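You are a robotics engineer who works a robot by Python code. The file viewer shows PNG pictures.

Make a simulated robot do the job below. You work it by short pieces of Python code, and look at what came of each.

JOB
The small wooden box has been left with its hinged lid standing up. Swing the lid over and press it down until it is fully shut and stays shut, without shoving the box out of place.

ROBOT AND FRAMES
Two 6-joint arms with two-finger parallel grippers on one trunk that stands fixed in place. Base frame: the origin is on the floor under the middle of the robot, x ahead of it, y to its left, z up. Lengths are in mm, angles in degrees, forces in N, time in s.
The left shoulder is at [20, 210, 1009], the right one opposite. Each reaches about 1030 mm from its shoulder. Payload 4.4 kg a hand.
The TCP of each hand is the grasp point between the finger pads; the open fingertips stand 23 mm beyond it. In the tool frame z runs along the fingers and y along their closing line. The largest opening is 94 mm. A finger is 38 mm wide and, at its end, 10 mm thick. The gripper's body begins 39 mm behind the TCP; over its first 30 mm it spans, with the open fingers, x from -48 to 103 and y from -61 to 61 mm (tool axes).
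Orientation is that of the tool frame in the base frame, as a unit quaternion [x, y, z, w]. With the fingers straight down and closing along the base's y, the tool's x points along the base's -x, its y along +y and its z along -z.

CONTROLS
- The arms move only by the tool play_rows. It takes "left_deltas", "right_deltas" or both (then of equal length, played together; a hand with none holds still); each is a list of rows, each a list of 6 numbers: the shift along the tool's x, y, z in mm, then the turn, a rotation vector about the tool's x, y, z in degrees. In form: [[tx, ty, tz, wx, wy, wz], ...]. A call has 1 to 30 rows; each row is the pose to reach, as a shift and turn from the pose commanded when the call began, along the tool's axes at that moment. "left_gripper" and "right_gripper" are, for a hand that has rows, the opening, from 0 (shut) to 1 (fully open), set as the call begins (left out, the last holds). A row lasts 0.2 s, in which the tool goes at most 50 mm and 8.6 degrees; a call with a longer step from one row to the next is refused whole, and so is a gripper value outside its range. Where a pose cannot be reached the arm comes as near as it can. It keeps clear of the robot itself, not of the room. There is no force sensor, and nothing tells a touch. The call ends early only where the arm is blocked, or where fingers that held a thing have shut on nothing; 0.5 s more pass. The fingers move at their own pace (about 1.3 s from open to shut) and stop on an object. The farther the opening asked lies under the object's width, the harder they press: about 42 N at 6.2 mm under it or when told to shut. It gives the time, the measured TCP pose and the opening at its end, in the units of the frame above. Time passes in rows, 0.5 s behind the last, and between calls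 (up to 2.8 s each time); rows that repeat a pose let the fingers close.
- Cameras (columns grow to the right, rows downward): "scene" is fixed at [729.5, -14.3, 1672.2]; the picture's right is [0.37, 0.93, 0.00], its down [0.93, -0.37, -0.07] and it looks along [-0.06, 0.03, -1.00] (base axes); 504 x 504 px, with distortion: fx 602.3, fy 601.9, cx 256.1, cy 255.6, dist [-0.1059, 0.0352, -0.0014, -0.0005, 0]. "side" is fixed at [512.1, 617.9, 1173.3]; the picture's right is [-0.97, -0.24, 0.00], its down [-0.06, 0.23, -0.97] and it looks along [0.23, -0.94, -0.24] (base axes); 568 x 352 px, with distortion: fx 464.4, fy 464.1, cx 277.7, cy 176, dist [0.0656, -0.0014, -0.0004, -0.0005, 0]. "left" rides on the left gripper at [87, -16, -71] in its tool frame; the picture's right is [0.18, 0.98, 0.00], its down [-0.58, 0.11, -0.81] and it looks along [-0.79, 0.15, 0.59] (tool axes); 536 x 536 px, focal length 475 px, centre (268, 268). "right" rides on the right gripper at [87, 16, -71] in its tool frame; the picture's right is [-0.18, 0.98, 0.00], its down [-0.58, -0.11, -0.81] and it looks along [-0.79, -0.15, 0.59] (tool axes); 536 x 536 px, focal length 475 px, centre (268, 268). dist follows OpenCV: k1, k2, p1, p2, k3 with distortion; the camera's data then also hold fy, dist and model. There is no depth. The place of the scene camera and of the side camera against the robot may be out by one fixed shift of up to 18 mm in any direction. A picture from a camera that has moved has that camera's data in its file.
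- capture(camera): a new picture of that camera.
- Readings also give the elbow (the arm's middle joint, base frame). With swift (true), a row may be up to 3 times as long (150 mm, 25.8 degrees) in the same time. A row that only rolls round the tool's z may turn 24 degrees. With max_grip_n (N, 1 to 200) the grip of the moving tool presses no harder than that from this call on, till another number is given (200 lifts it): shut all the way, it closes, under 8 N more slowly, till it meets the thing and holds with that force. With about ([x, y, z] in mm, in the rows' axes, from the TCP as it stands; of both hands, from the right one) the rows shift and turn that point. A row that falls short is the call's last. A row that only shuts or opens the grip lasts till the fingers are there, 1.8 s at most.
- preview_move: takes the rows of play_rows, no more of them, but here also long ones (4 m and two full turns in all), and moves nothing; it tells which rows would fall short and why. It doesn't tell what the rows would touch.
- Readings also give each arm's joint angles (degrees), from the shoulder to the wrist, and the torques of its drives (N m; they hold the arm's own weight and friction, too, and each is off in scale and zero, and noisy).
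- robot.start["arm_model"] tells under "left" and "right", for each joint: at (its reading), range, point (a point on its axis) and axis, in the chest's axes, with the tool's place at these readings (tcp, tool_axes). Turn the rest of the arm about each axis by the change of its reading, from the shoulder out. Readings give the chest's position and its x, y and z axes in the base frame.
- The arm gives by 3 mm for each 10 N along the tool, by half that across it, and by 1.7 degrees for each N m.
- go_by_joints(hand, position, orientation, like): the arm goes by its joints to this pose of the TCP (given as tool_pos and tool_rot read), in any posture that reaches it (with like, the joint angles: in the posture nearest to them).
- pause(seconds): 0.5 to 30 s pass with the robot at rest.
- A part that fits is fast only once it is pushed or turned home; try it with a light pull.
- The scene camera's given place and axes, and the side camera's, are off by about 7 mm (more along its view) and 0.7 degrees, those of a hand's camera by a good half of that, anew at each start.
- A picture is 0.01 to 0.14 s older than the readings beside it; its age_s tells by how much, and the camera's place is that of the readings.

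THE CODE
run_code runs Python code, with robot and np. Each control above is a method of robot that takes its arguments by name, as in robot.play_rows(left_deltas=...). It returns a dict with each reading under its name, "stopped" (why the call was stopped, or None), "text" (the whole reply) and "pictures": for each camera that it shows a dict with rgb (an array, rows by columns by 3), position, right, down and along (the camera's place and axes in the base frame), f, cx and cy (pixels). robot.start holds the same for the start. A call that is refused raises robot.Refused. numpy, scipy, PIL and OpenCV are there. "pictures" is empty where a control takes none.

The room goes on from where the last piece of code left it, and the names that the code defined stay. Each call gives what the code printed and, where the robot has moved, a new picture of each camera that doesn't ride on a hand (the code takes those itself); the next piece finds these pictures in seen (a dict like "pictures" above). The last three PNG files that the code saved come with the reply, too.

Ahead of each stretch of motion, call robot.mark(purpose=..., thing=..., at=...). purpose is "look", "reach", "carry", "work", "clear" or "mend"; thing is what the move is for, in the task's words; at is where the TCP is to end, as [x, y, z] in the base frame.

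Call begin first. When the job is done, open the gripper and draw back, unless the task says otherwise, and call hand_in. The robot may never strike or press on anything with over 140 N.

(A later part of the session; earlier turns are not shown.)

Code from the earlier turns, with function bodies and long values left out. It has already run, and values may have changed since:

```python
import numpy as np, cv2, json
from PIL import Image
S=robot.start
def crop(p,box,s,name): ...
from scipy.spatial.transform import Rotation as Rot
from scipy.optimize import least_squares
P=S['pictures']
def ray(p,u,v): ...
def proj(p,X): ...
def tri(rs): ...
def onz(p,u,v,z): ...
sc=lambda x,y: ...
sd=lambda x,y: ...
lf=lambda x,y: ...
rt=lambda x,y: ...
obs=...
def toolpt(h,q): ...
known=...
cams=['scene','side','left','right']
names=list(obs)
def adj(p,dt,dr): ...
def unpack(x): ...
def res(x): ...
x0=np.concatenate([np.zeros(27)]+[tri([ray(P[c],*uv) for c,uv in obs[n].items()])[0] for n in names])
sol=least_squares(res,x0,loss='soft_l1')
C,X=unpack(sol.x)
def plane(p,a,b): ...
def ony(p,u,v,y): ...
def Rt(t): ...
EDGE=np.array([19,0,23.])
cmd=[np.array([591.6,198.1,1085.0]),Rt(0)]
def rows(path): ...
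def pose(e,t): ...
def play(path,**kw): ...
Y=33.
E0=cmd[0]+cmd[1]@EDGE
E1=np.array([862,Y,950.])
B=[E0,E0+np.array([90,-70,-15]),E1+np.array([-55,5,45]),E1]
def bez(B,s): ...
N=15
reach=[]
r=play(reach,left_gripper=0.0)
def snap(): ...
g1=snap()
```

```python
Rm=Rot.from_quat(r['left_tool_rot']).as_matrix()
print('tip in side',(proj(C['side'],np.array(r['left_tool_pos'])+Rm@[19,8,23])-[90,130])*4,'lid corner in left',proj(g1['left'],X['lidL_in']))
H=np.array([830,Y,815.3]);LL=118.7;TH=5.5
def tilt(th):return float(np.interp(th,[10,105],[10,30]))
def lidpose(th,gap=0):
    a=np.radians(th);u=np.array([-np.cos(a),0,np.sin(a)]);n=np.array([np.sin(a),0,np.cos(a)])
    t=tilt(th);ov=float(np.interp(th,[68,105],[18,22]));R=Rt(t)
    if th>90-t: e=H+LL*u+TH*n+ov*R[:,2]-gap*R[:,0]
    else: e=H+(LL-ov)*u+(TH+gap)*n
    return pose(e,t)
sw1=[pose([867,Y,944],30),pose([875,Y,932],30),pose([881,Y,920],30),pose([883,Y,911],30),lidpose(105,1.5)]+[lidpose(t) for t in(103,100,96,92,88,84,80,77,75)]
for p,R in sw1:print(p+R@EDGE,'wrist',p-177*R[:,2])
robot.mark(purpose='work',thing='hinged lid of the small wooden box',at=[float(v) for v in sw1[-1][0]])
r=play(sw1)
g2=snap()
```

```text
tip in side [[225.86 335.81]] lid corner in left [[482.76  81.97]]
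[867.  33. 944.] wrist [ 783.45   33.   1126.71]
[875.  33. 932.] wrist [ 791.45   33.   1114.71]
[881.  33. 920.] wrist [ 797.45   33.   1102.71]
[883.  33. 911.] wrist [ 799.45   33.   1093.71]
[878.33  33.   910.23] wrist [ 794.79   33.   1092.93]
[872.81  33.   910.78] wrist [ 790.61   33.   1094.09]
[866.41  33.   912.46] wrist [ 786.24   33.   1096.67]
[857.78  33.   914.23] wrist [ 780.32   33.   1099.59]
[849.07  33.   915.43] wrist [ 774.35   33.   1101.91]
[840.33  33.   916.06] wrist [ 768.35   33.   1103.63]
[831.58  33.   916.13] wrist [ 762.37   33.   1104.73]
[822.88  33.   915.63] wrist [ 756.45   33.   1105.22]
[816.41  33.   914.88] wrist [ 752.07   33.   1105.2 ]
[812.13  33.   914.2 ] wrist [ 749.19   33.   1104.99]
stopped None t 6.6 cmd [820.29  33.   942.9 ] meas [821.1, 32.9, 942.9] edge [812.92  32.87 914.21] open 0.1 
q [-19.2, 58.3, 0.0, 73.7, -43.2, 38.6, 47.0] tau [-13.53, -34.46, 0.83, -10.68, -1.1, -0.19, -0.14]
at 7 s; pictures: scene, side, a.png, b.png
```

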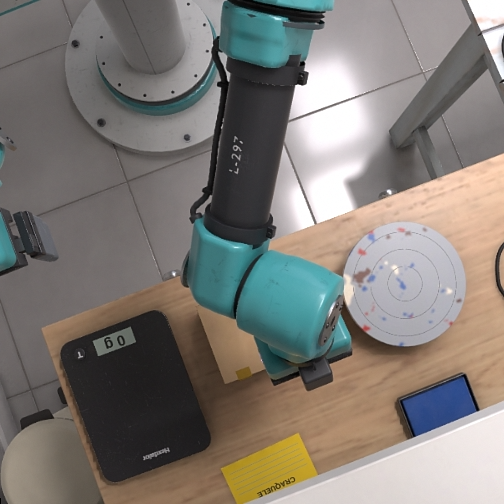

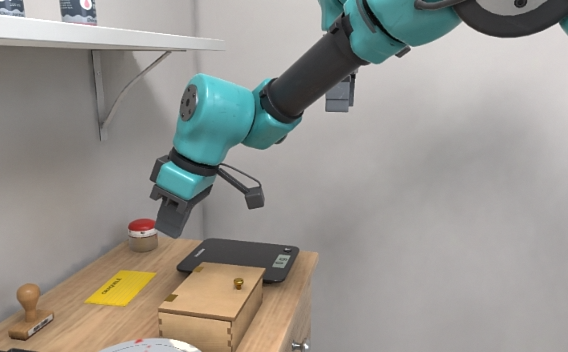

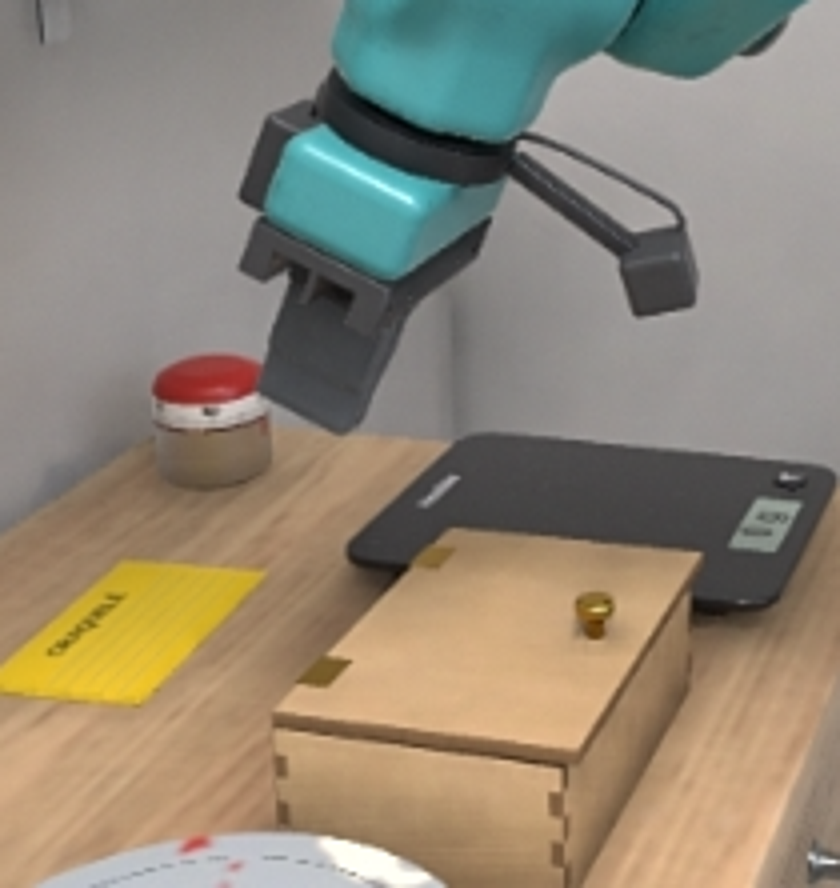

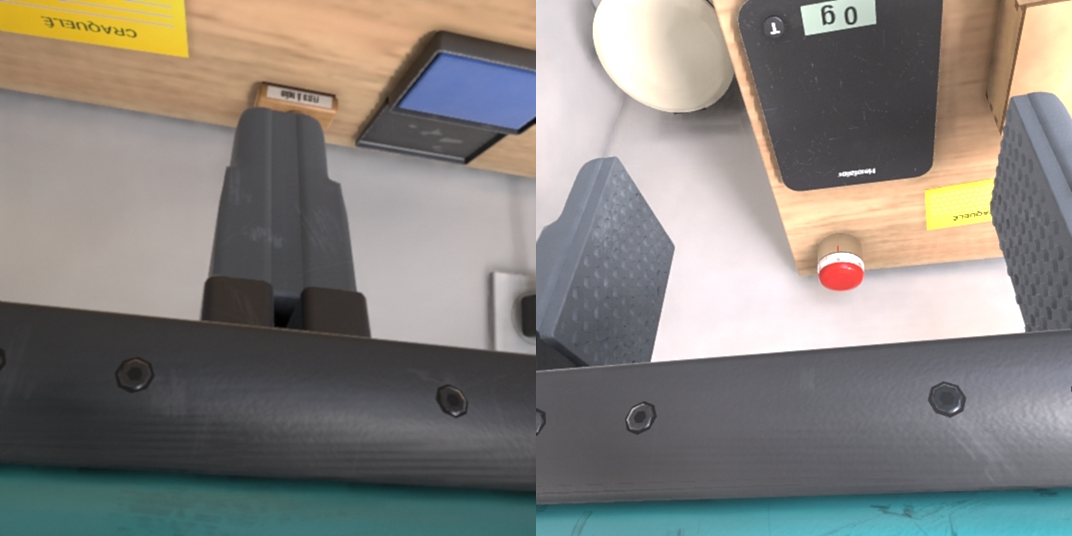

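```python
def avg(c,n=6):
    return np.mean([robot.capture(camera=c)['pictures'][c]['rgb'].astype(float) for _ in range(n)],0).round().astype(np.uint8)
side_b=avg('side');right_b=avg('right')
crop(side_b,(150,255,275,352),9,'a.png')
crop(right_b,(440,0,536,140),7,'b.png')
f4=lambda x,y:(90+x/4,130+y/4)
for nm,uv,y in(('backL top',(273,713),81),('frontL top',(579,754),82),('frontR top',(702,552),-79),('backR top',(448,529),-80),('knob top',(595,600),0.5),('knob base',(595,634),0.5)):
    print(nm,ony(C['side'],*f4(*uv),y))
```

```text
backL top [828.53  81.   821.7 ]
frontL top [712.02  82.   821.57]
frontR top [711.01 -79.   822.94]
backR top [828.29 -80.   820.8 ]
knob top [732.81   0.5  837.17]
knob base [733.09   0.5  822.61]
at 7 s; pictures: a.png, b.png
```

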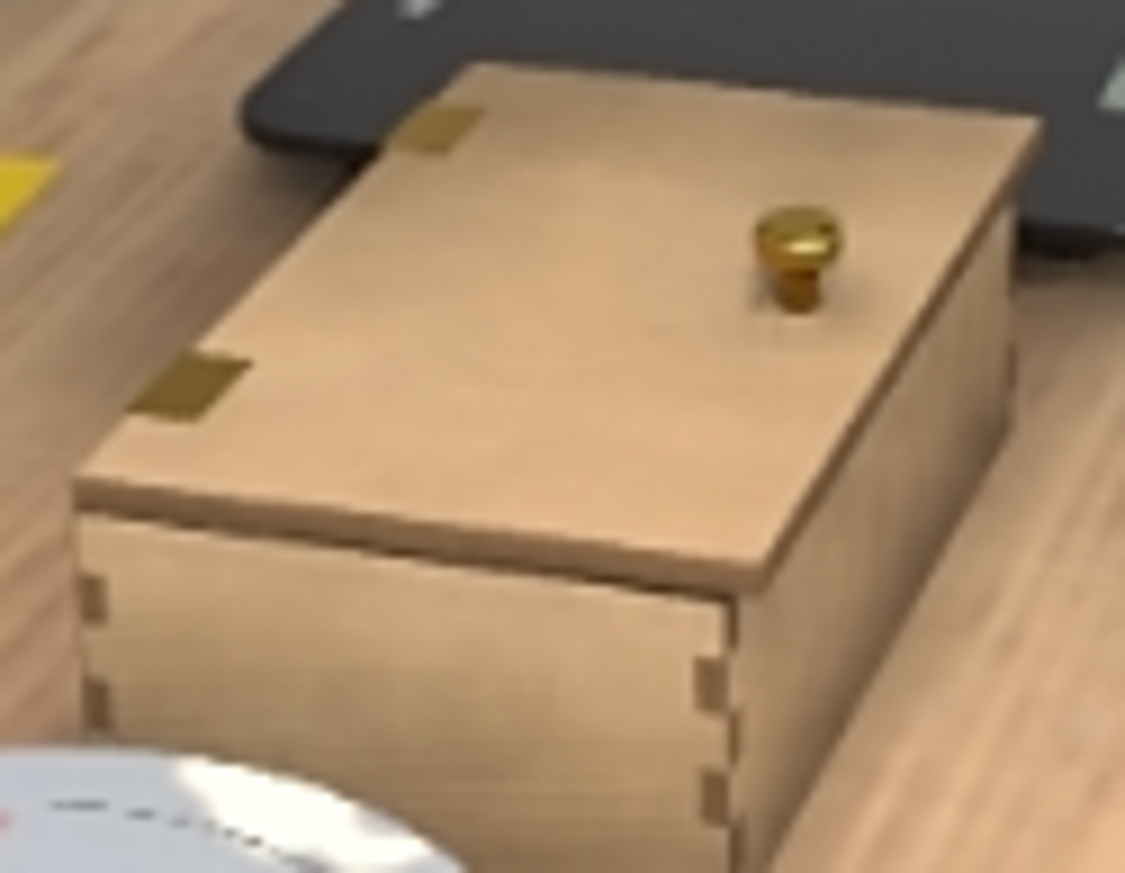

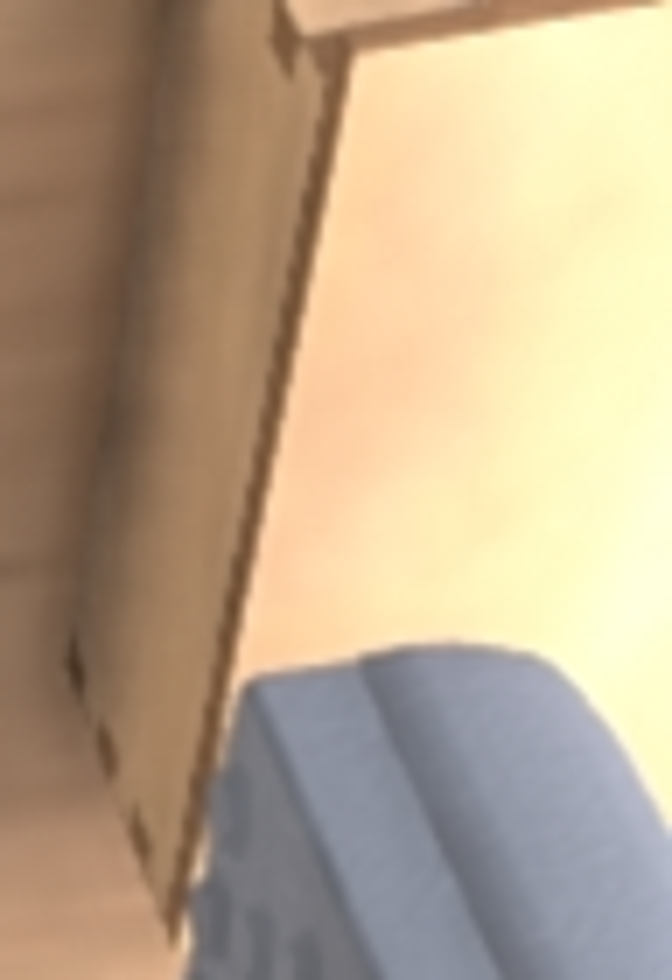

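```python
E0=cmd[0]+cmd[1]@EDGE;t0=tilt(75)
E1=np.array([731,Y,829.])
B=[E0,E0+np.array([-35,0,-14]),E1+np.array([0,0,40]),E1]
pr=[]
for s in(0.05,0.16,0.31,0.47,0.62,0.75,0.86,0.94,1):
    pr.append(pose(bez(B,s),t0+(5-t0)*min(1,s*1.1)))
pr+=[pose([731,Y,z],5) for z in(825,822,819.5,817.5,816,815.5)]
robot.mark(purpose='work',thing='hinged lid of the small wooden box',at=[float(v) for v in pr[-1][0]])
r=play(pr)
g3=snap()
side_p=avg('side');crop(side_p,(150,255,275,352),9,'c.png')
```

```text
stopped None t 9.7 cmd [747.92  33.   840.07] meas [749.6, 32.3, 849.0] edge [732.5   32.42 824.55] open 0.1 
q [-18.4, 61.9, 0.0, 76.9, -28.7, 46.8, 38.2] tau [-9.78, -23.19, 0.96, -5.79, -0.16, -0.41, -0.13]
at 10 s; pictures: scene, side, a.png, b.png, c.png
```

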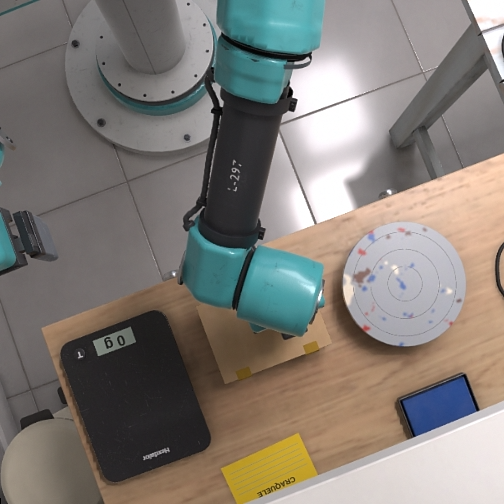

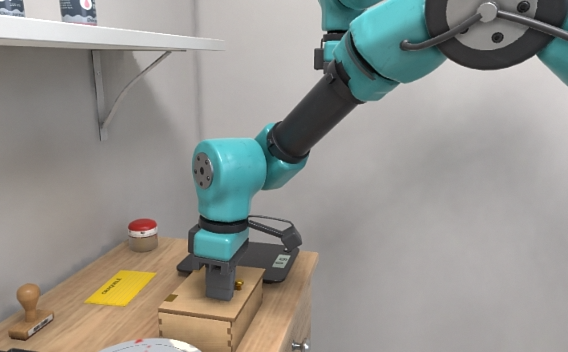

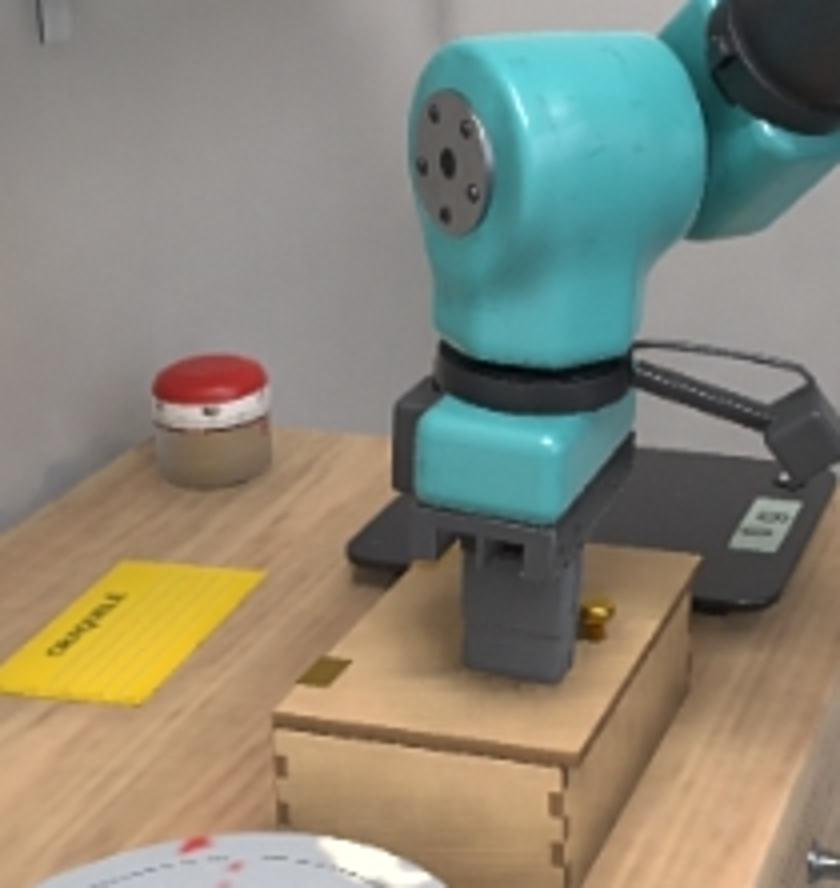

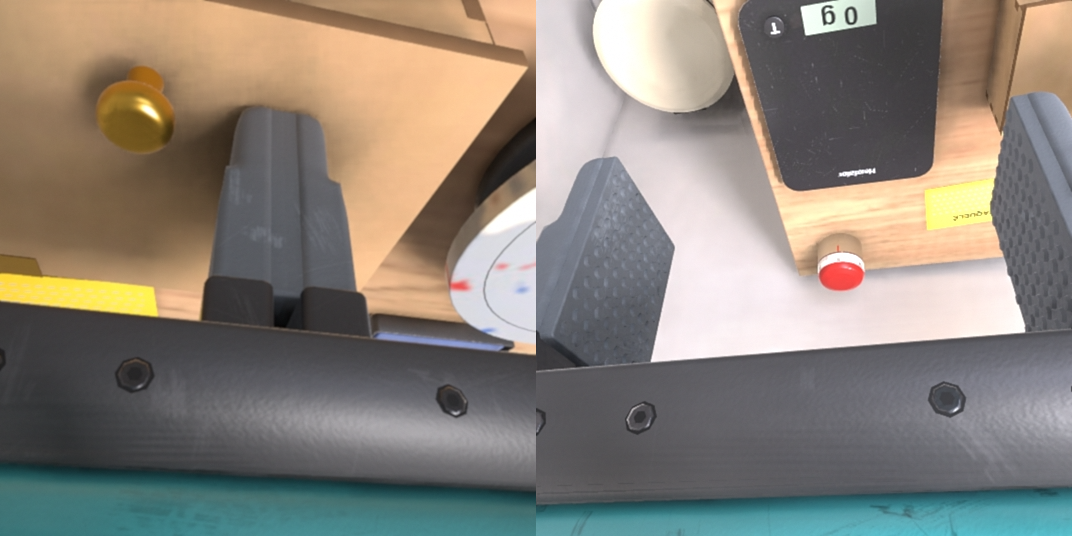

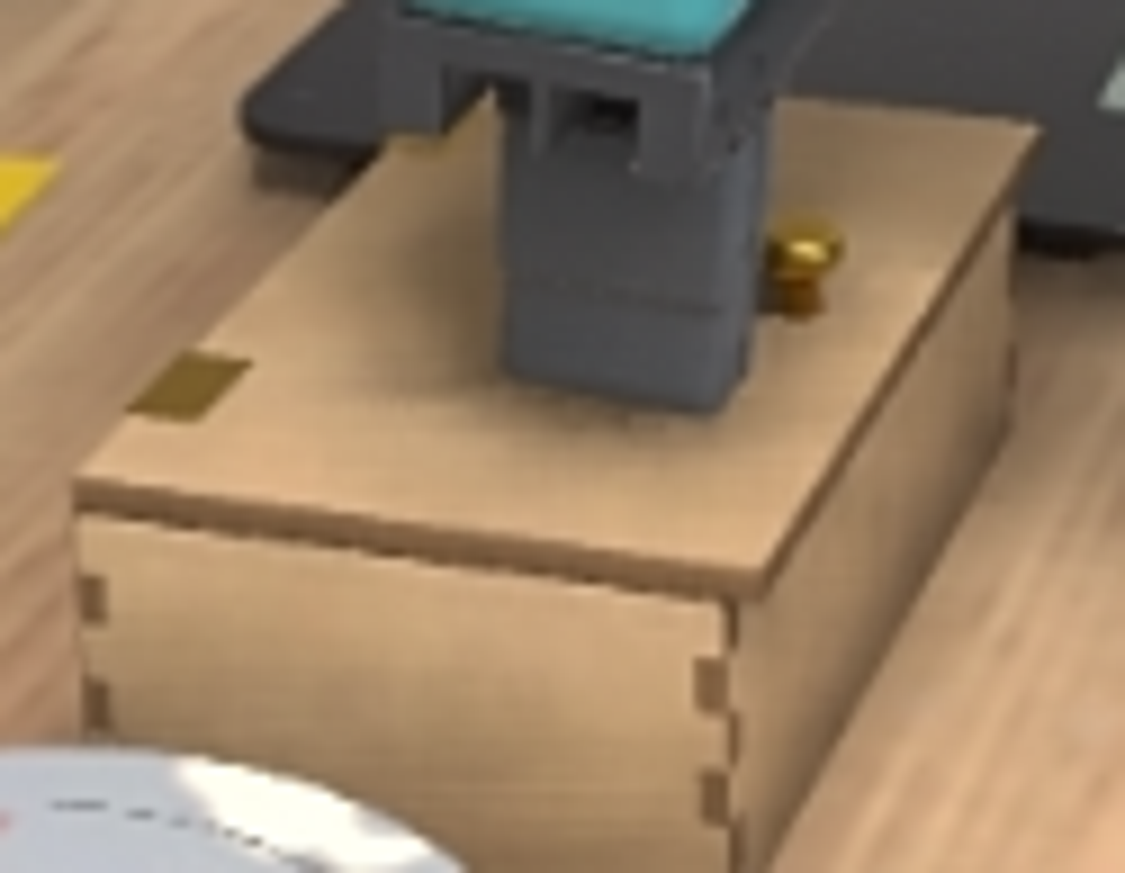

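```python
up=[pose([731,Y,z],5) for z in(821,829,842,856,865)]
robot.mark(purpose='clear',thing='hinged lid of the small wooden box',at=[float(v) for v in up[-1][0]])
r=play(up)
g4=snap()
side_a=avg('side');crop(side_a,(150,255,275,352),9,'c.png')
for nm,im in(('before',side_b),('pressed',side_p),('after',side_a)):
    g=im.astype(float).mean(2)
    print(nm,'near',g[313:325,226].round(),'far',g[264:273,260].round())
```

```text
stopped None t 11.1 cmd [747.92  33.   889.57] meas [747.9, 32.6, 891.0] edge [731.    32.67 866.42] open 0.1 
q [-19.5, 58.9, 0.0, 76.6, -27.4, 49.9, 37.2] tau [-13.1, -33.18, 0.96, -9.53, -0.9, 0.07, -0.2]
before near [182. 182. 187. 162. 106. 101.  98.  62. 108. 177. 169. 169.] far [ 67.  65.  62.  92. 142. 143. 142. 144. 148.]
pressed near [173. 174. 177. 179. 140. 102.  97.  86. 108. 177. 169. 168.] far [ 66.  66.  64.  64. 111. 122. 121. 122. 123.]
after near [182. 181. 183. 181. 134. 102.  95.  85. 111. 177. 170. 168.] far [ 65.  65.  63.  62. 118. 129. 127. 128. 131.]
at 11 s; pictures: scene, side, a.png, b.png, c.png
```

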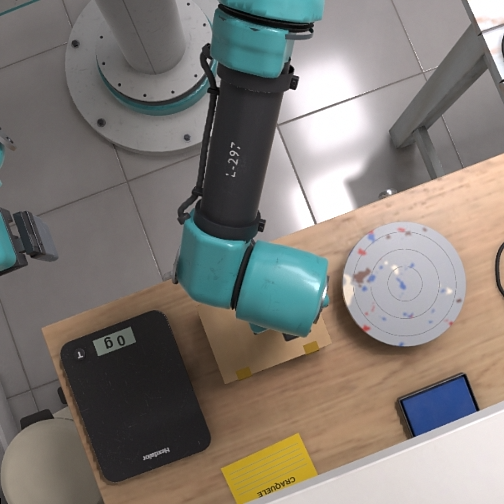

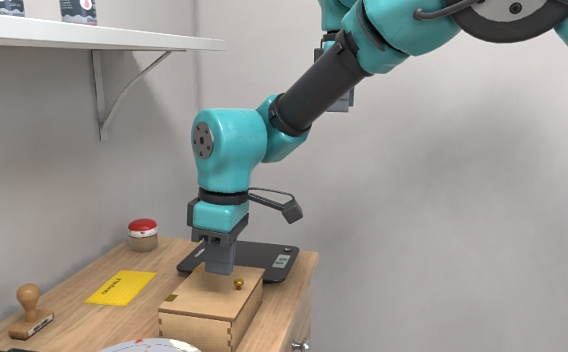

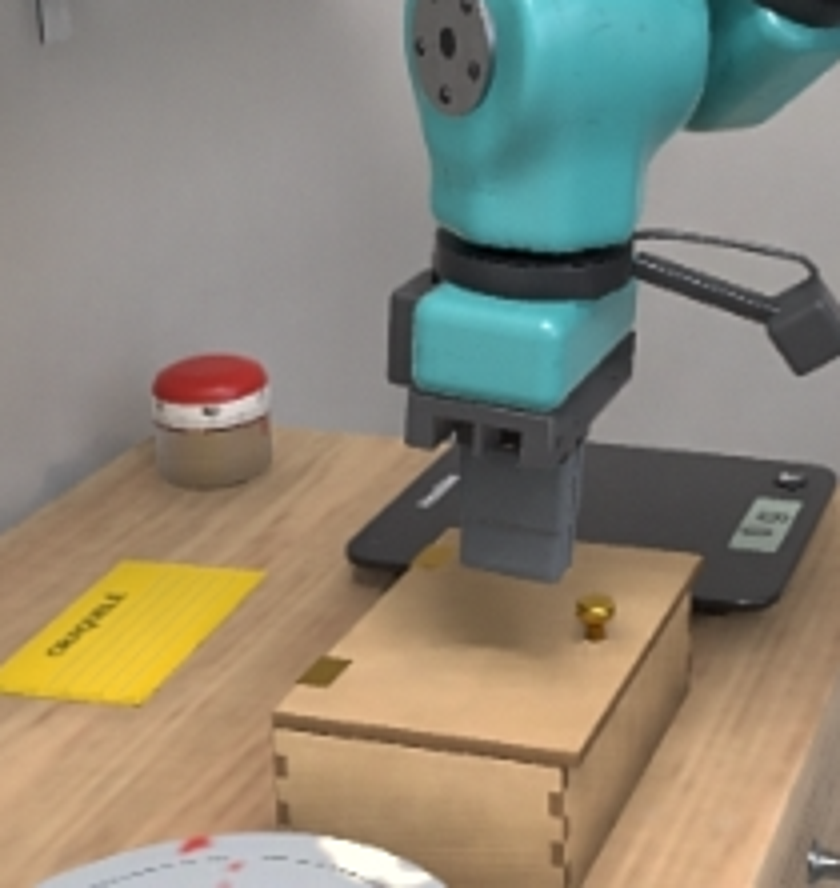

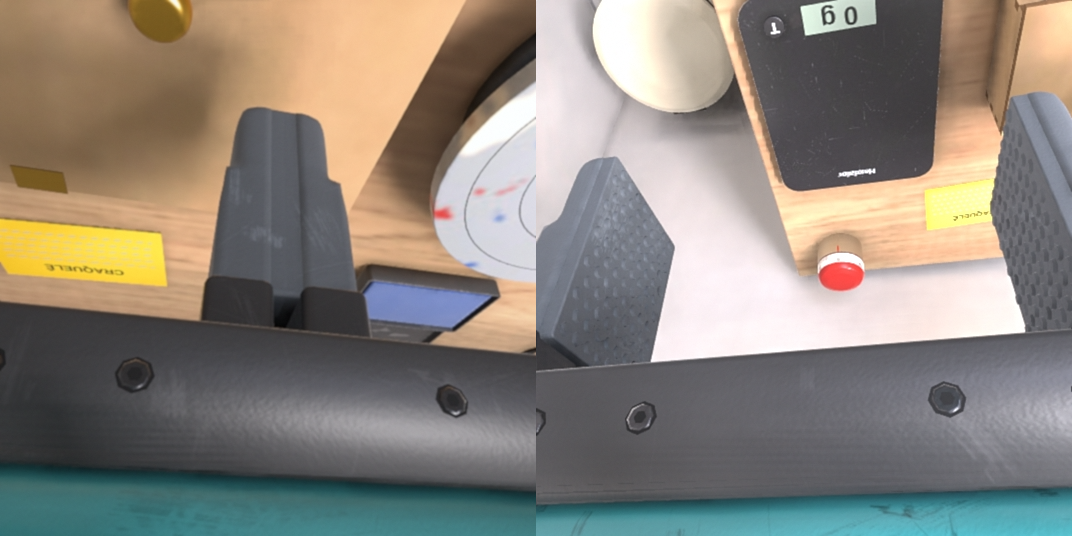

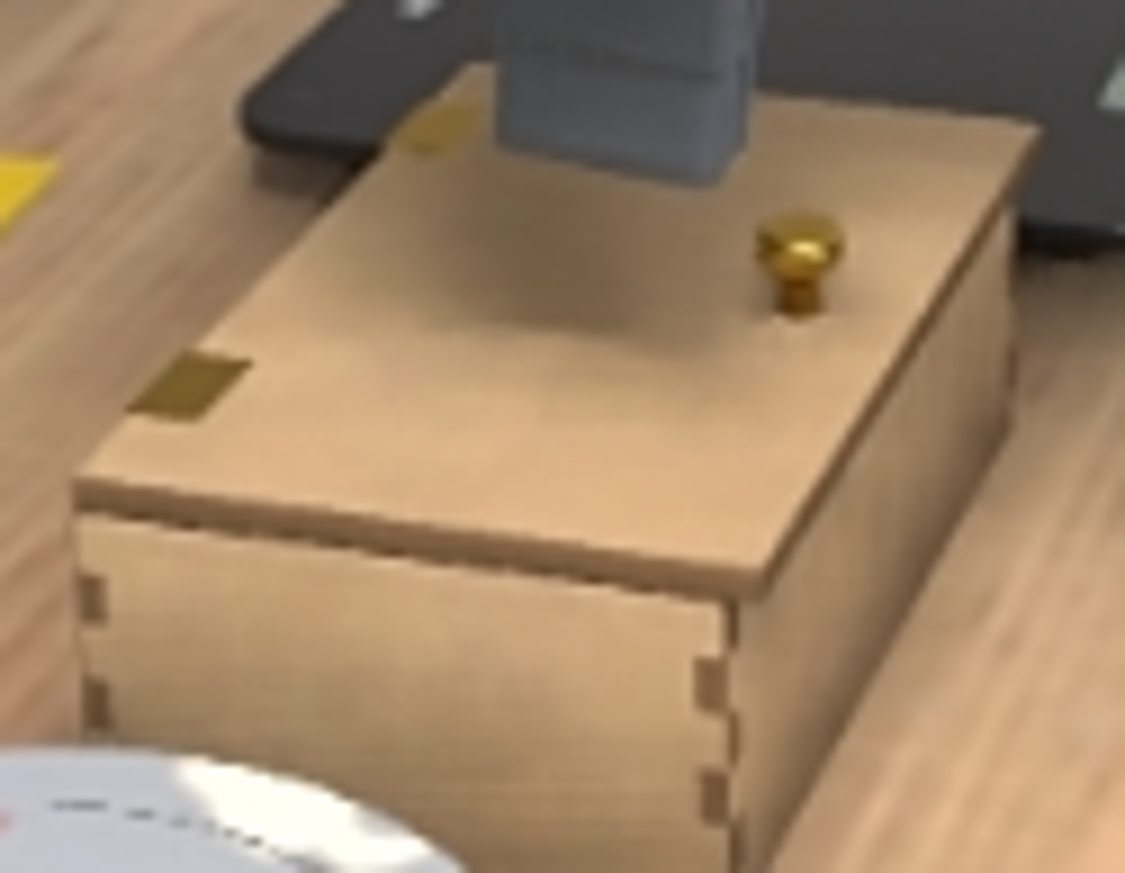

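```python
p0=cmd[0].copy();p1=np.array([620,150,1030.])
B=[p0,p0+np.array([-10,5,60]),p1+np.array([50,-45,-25]),p1]
N=10;back=[]
for i in range(1,N+1):
    u=i/N;s=u*u*(3-2*u);back.append((bez(B,s),Rt(5*(1-s))))
robot.mark(purpose='clear',thing='small wooden box',at=[float(v) for v in p1])
r=play(back,left_gripper=1.0)
sc_f=avg('scene');sd_f=avg('side')
Image.fromarray(np.hstack([P['scene']['rgb'][250:450,180:380],sc_f[250:450,180:380]])).resize((1400,700),Image.BICUBIC).save('a.png')
crop(sd_f,(150,255,275,352),9,'b.png')
g=sd_f.astype(float).mean(2);print('near',g[313:325,226].round(),'far',g[264:273,260].round())
```

```text
stopped None t 13.5 cmd [ 620.  150. 1030.] meas [619.9, 150.0, 1028.3] edge [ 601.04  150.25 1005.19] open 94.1 
q [-17.8, 33.4, 0.0, 99.9, -23.8, 55.3, 32.6] tau [-10.56, -24.16, 0.8, -9.6, -0.97, 0.05, -0.1]
near [162. 162. 164. 163. 122.  93.  88.  79.  98. 155. 151. 151.] far [ 70.  70.  67.  66. 113. 123. 121. 123. 124.]
at 13 s; pictures: scene, side, a.png, b.png
```

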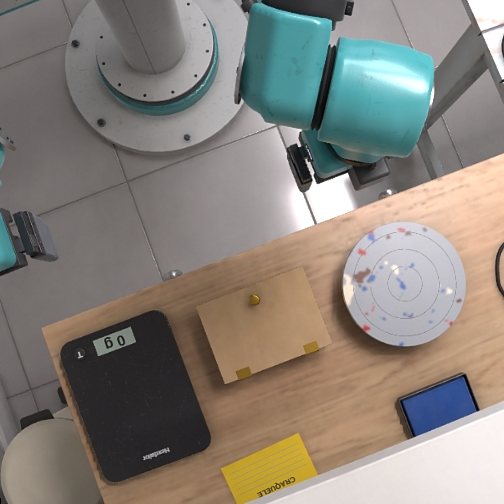

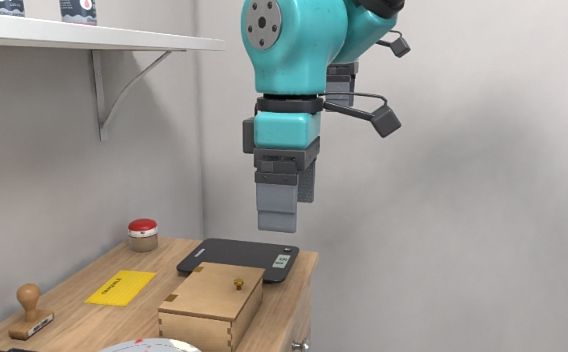

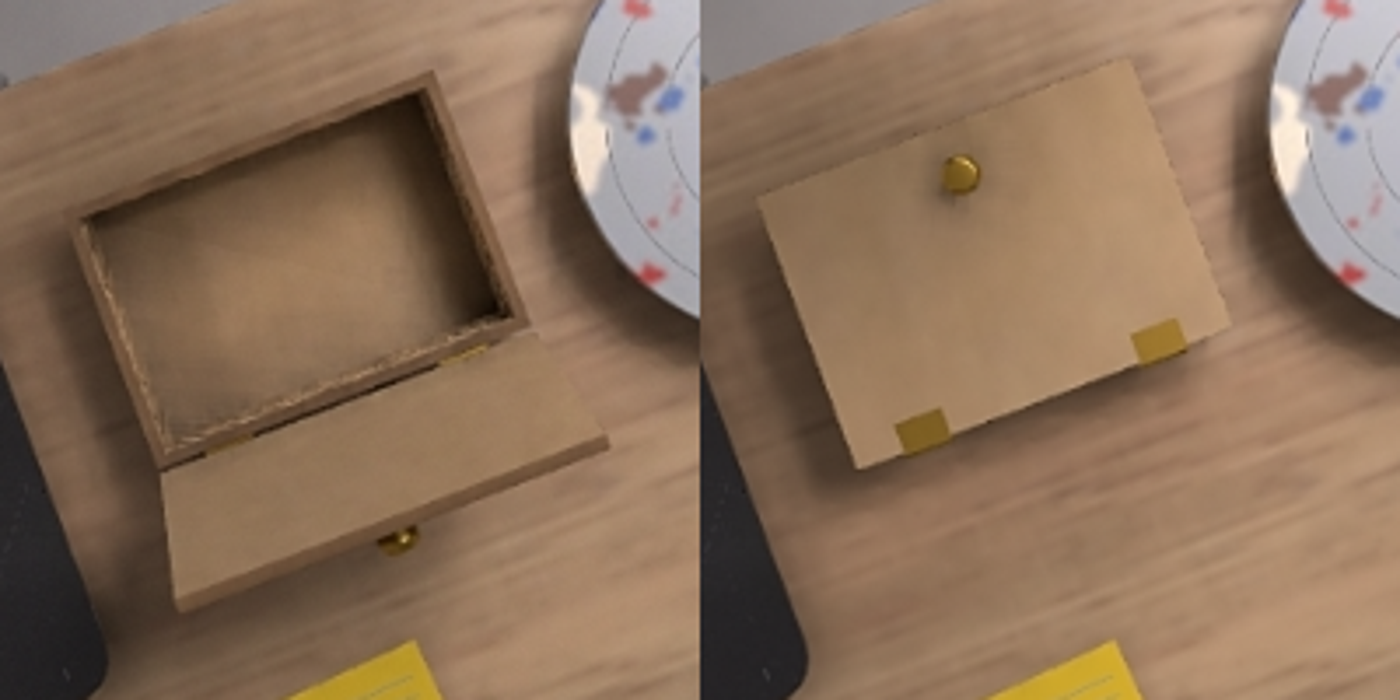

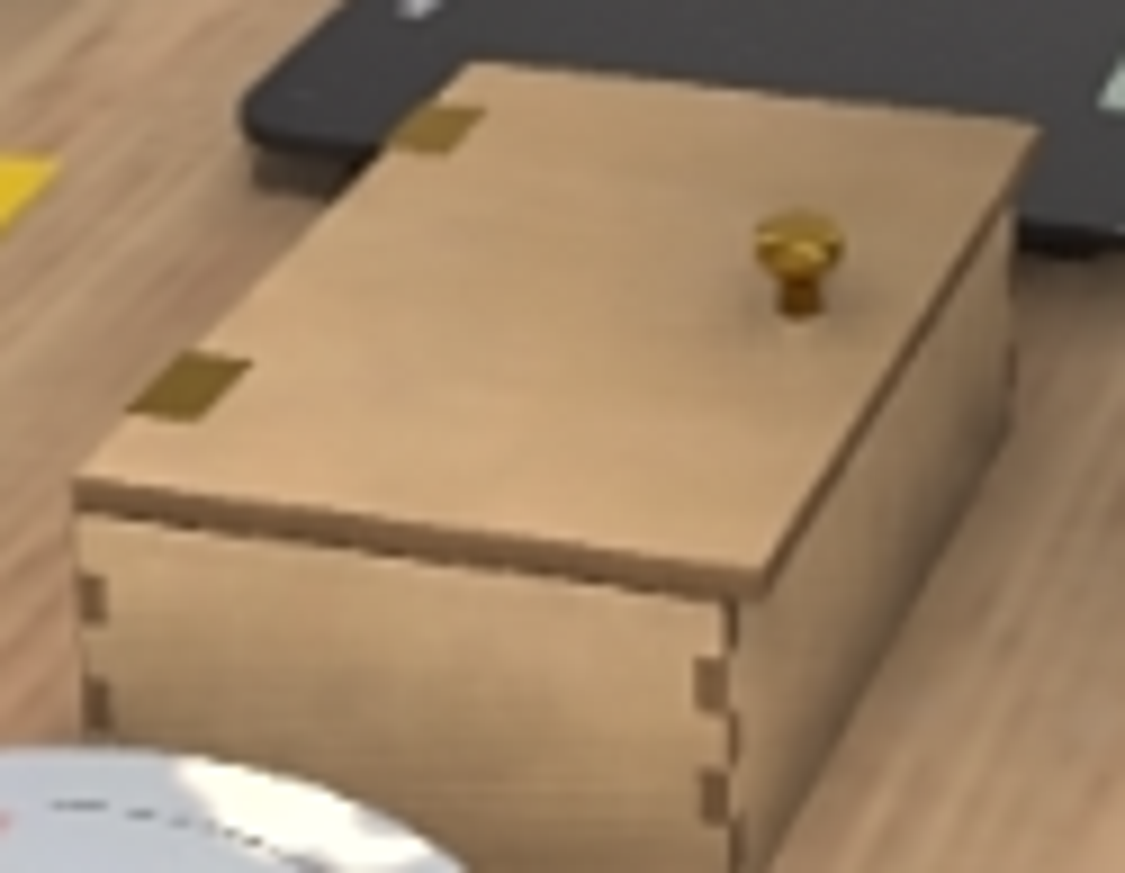

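Request:
hand_in()

```text
Handed in.
```

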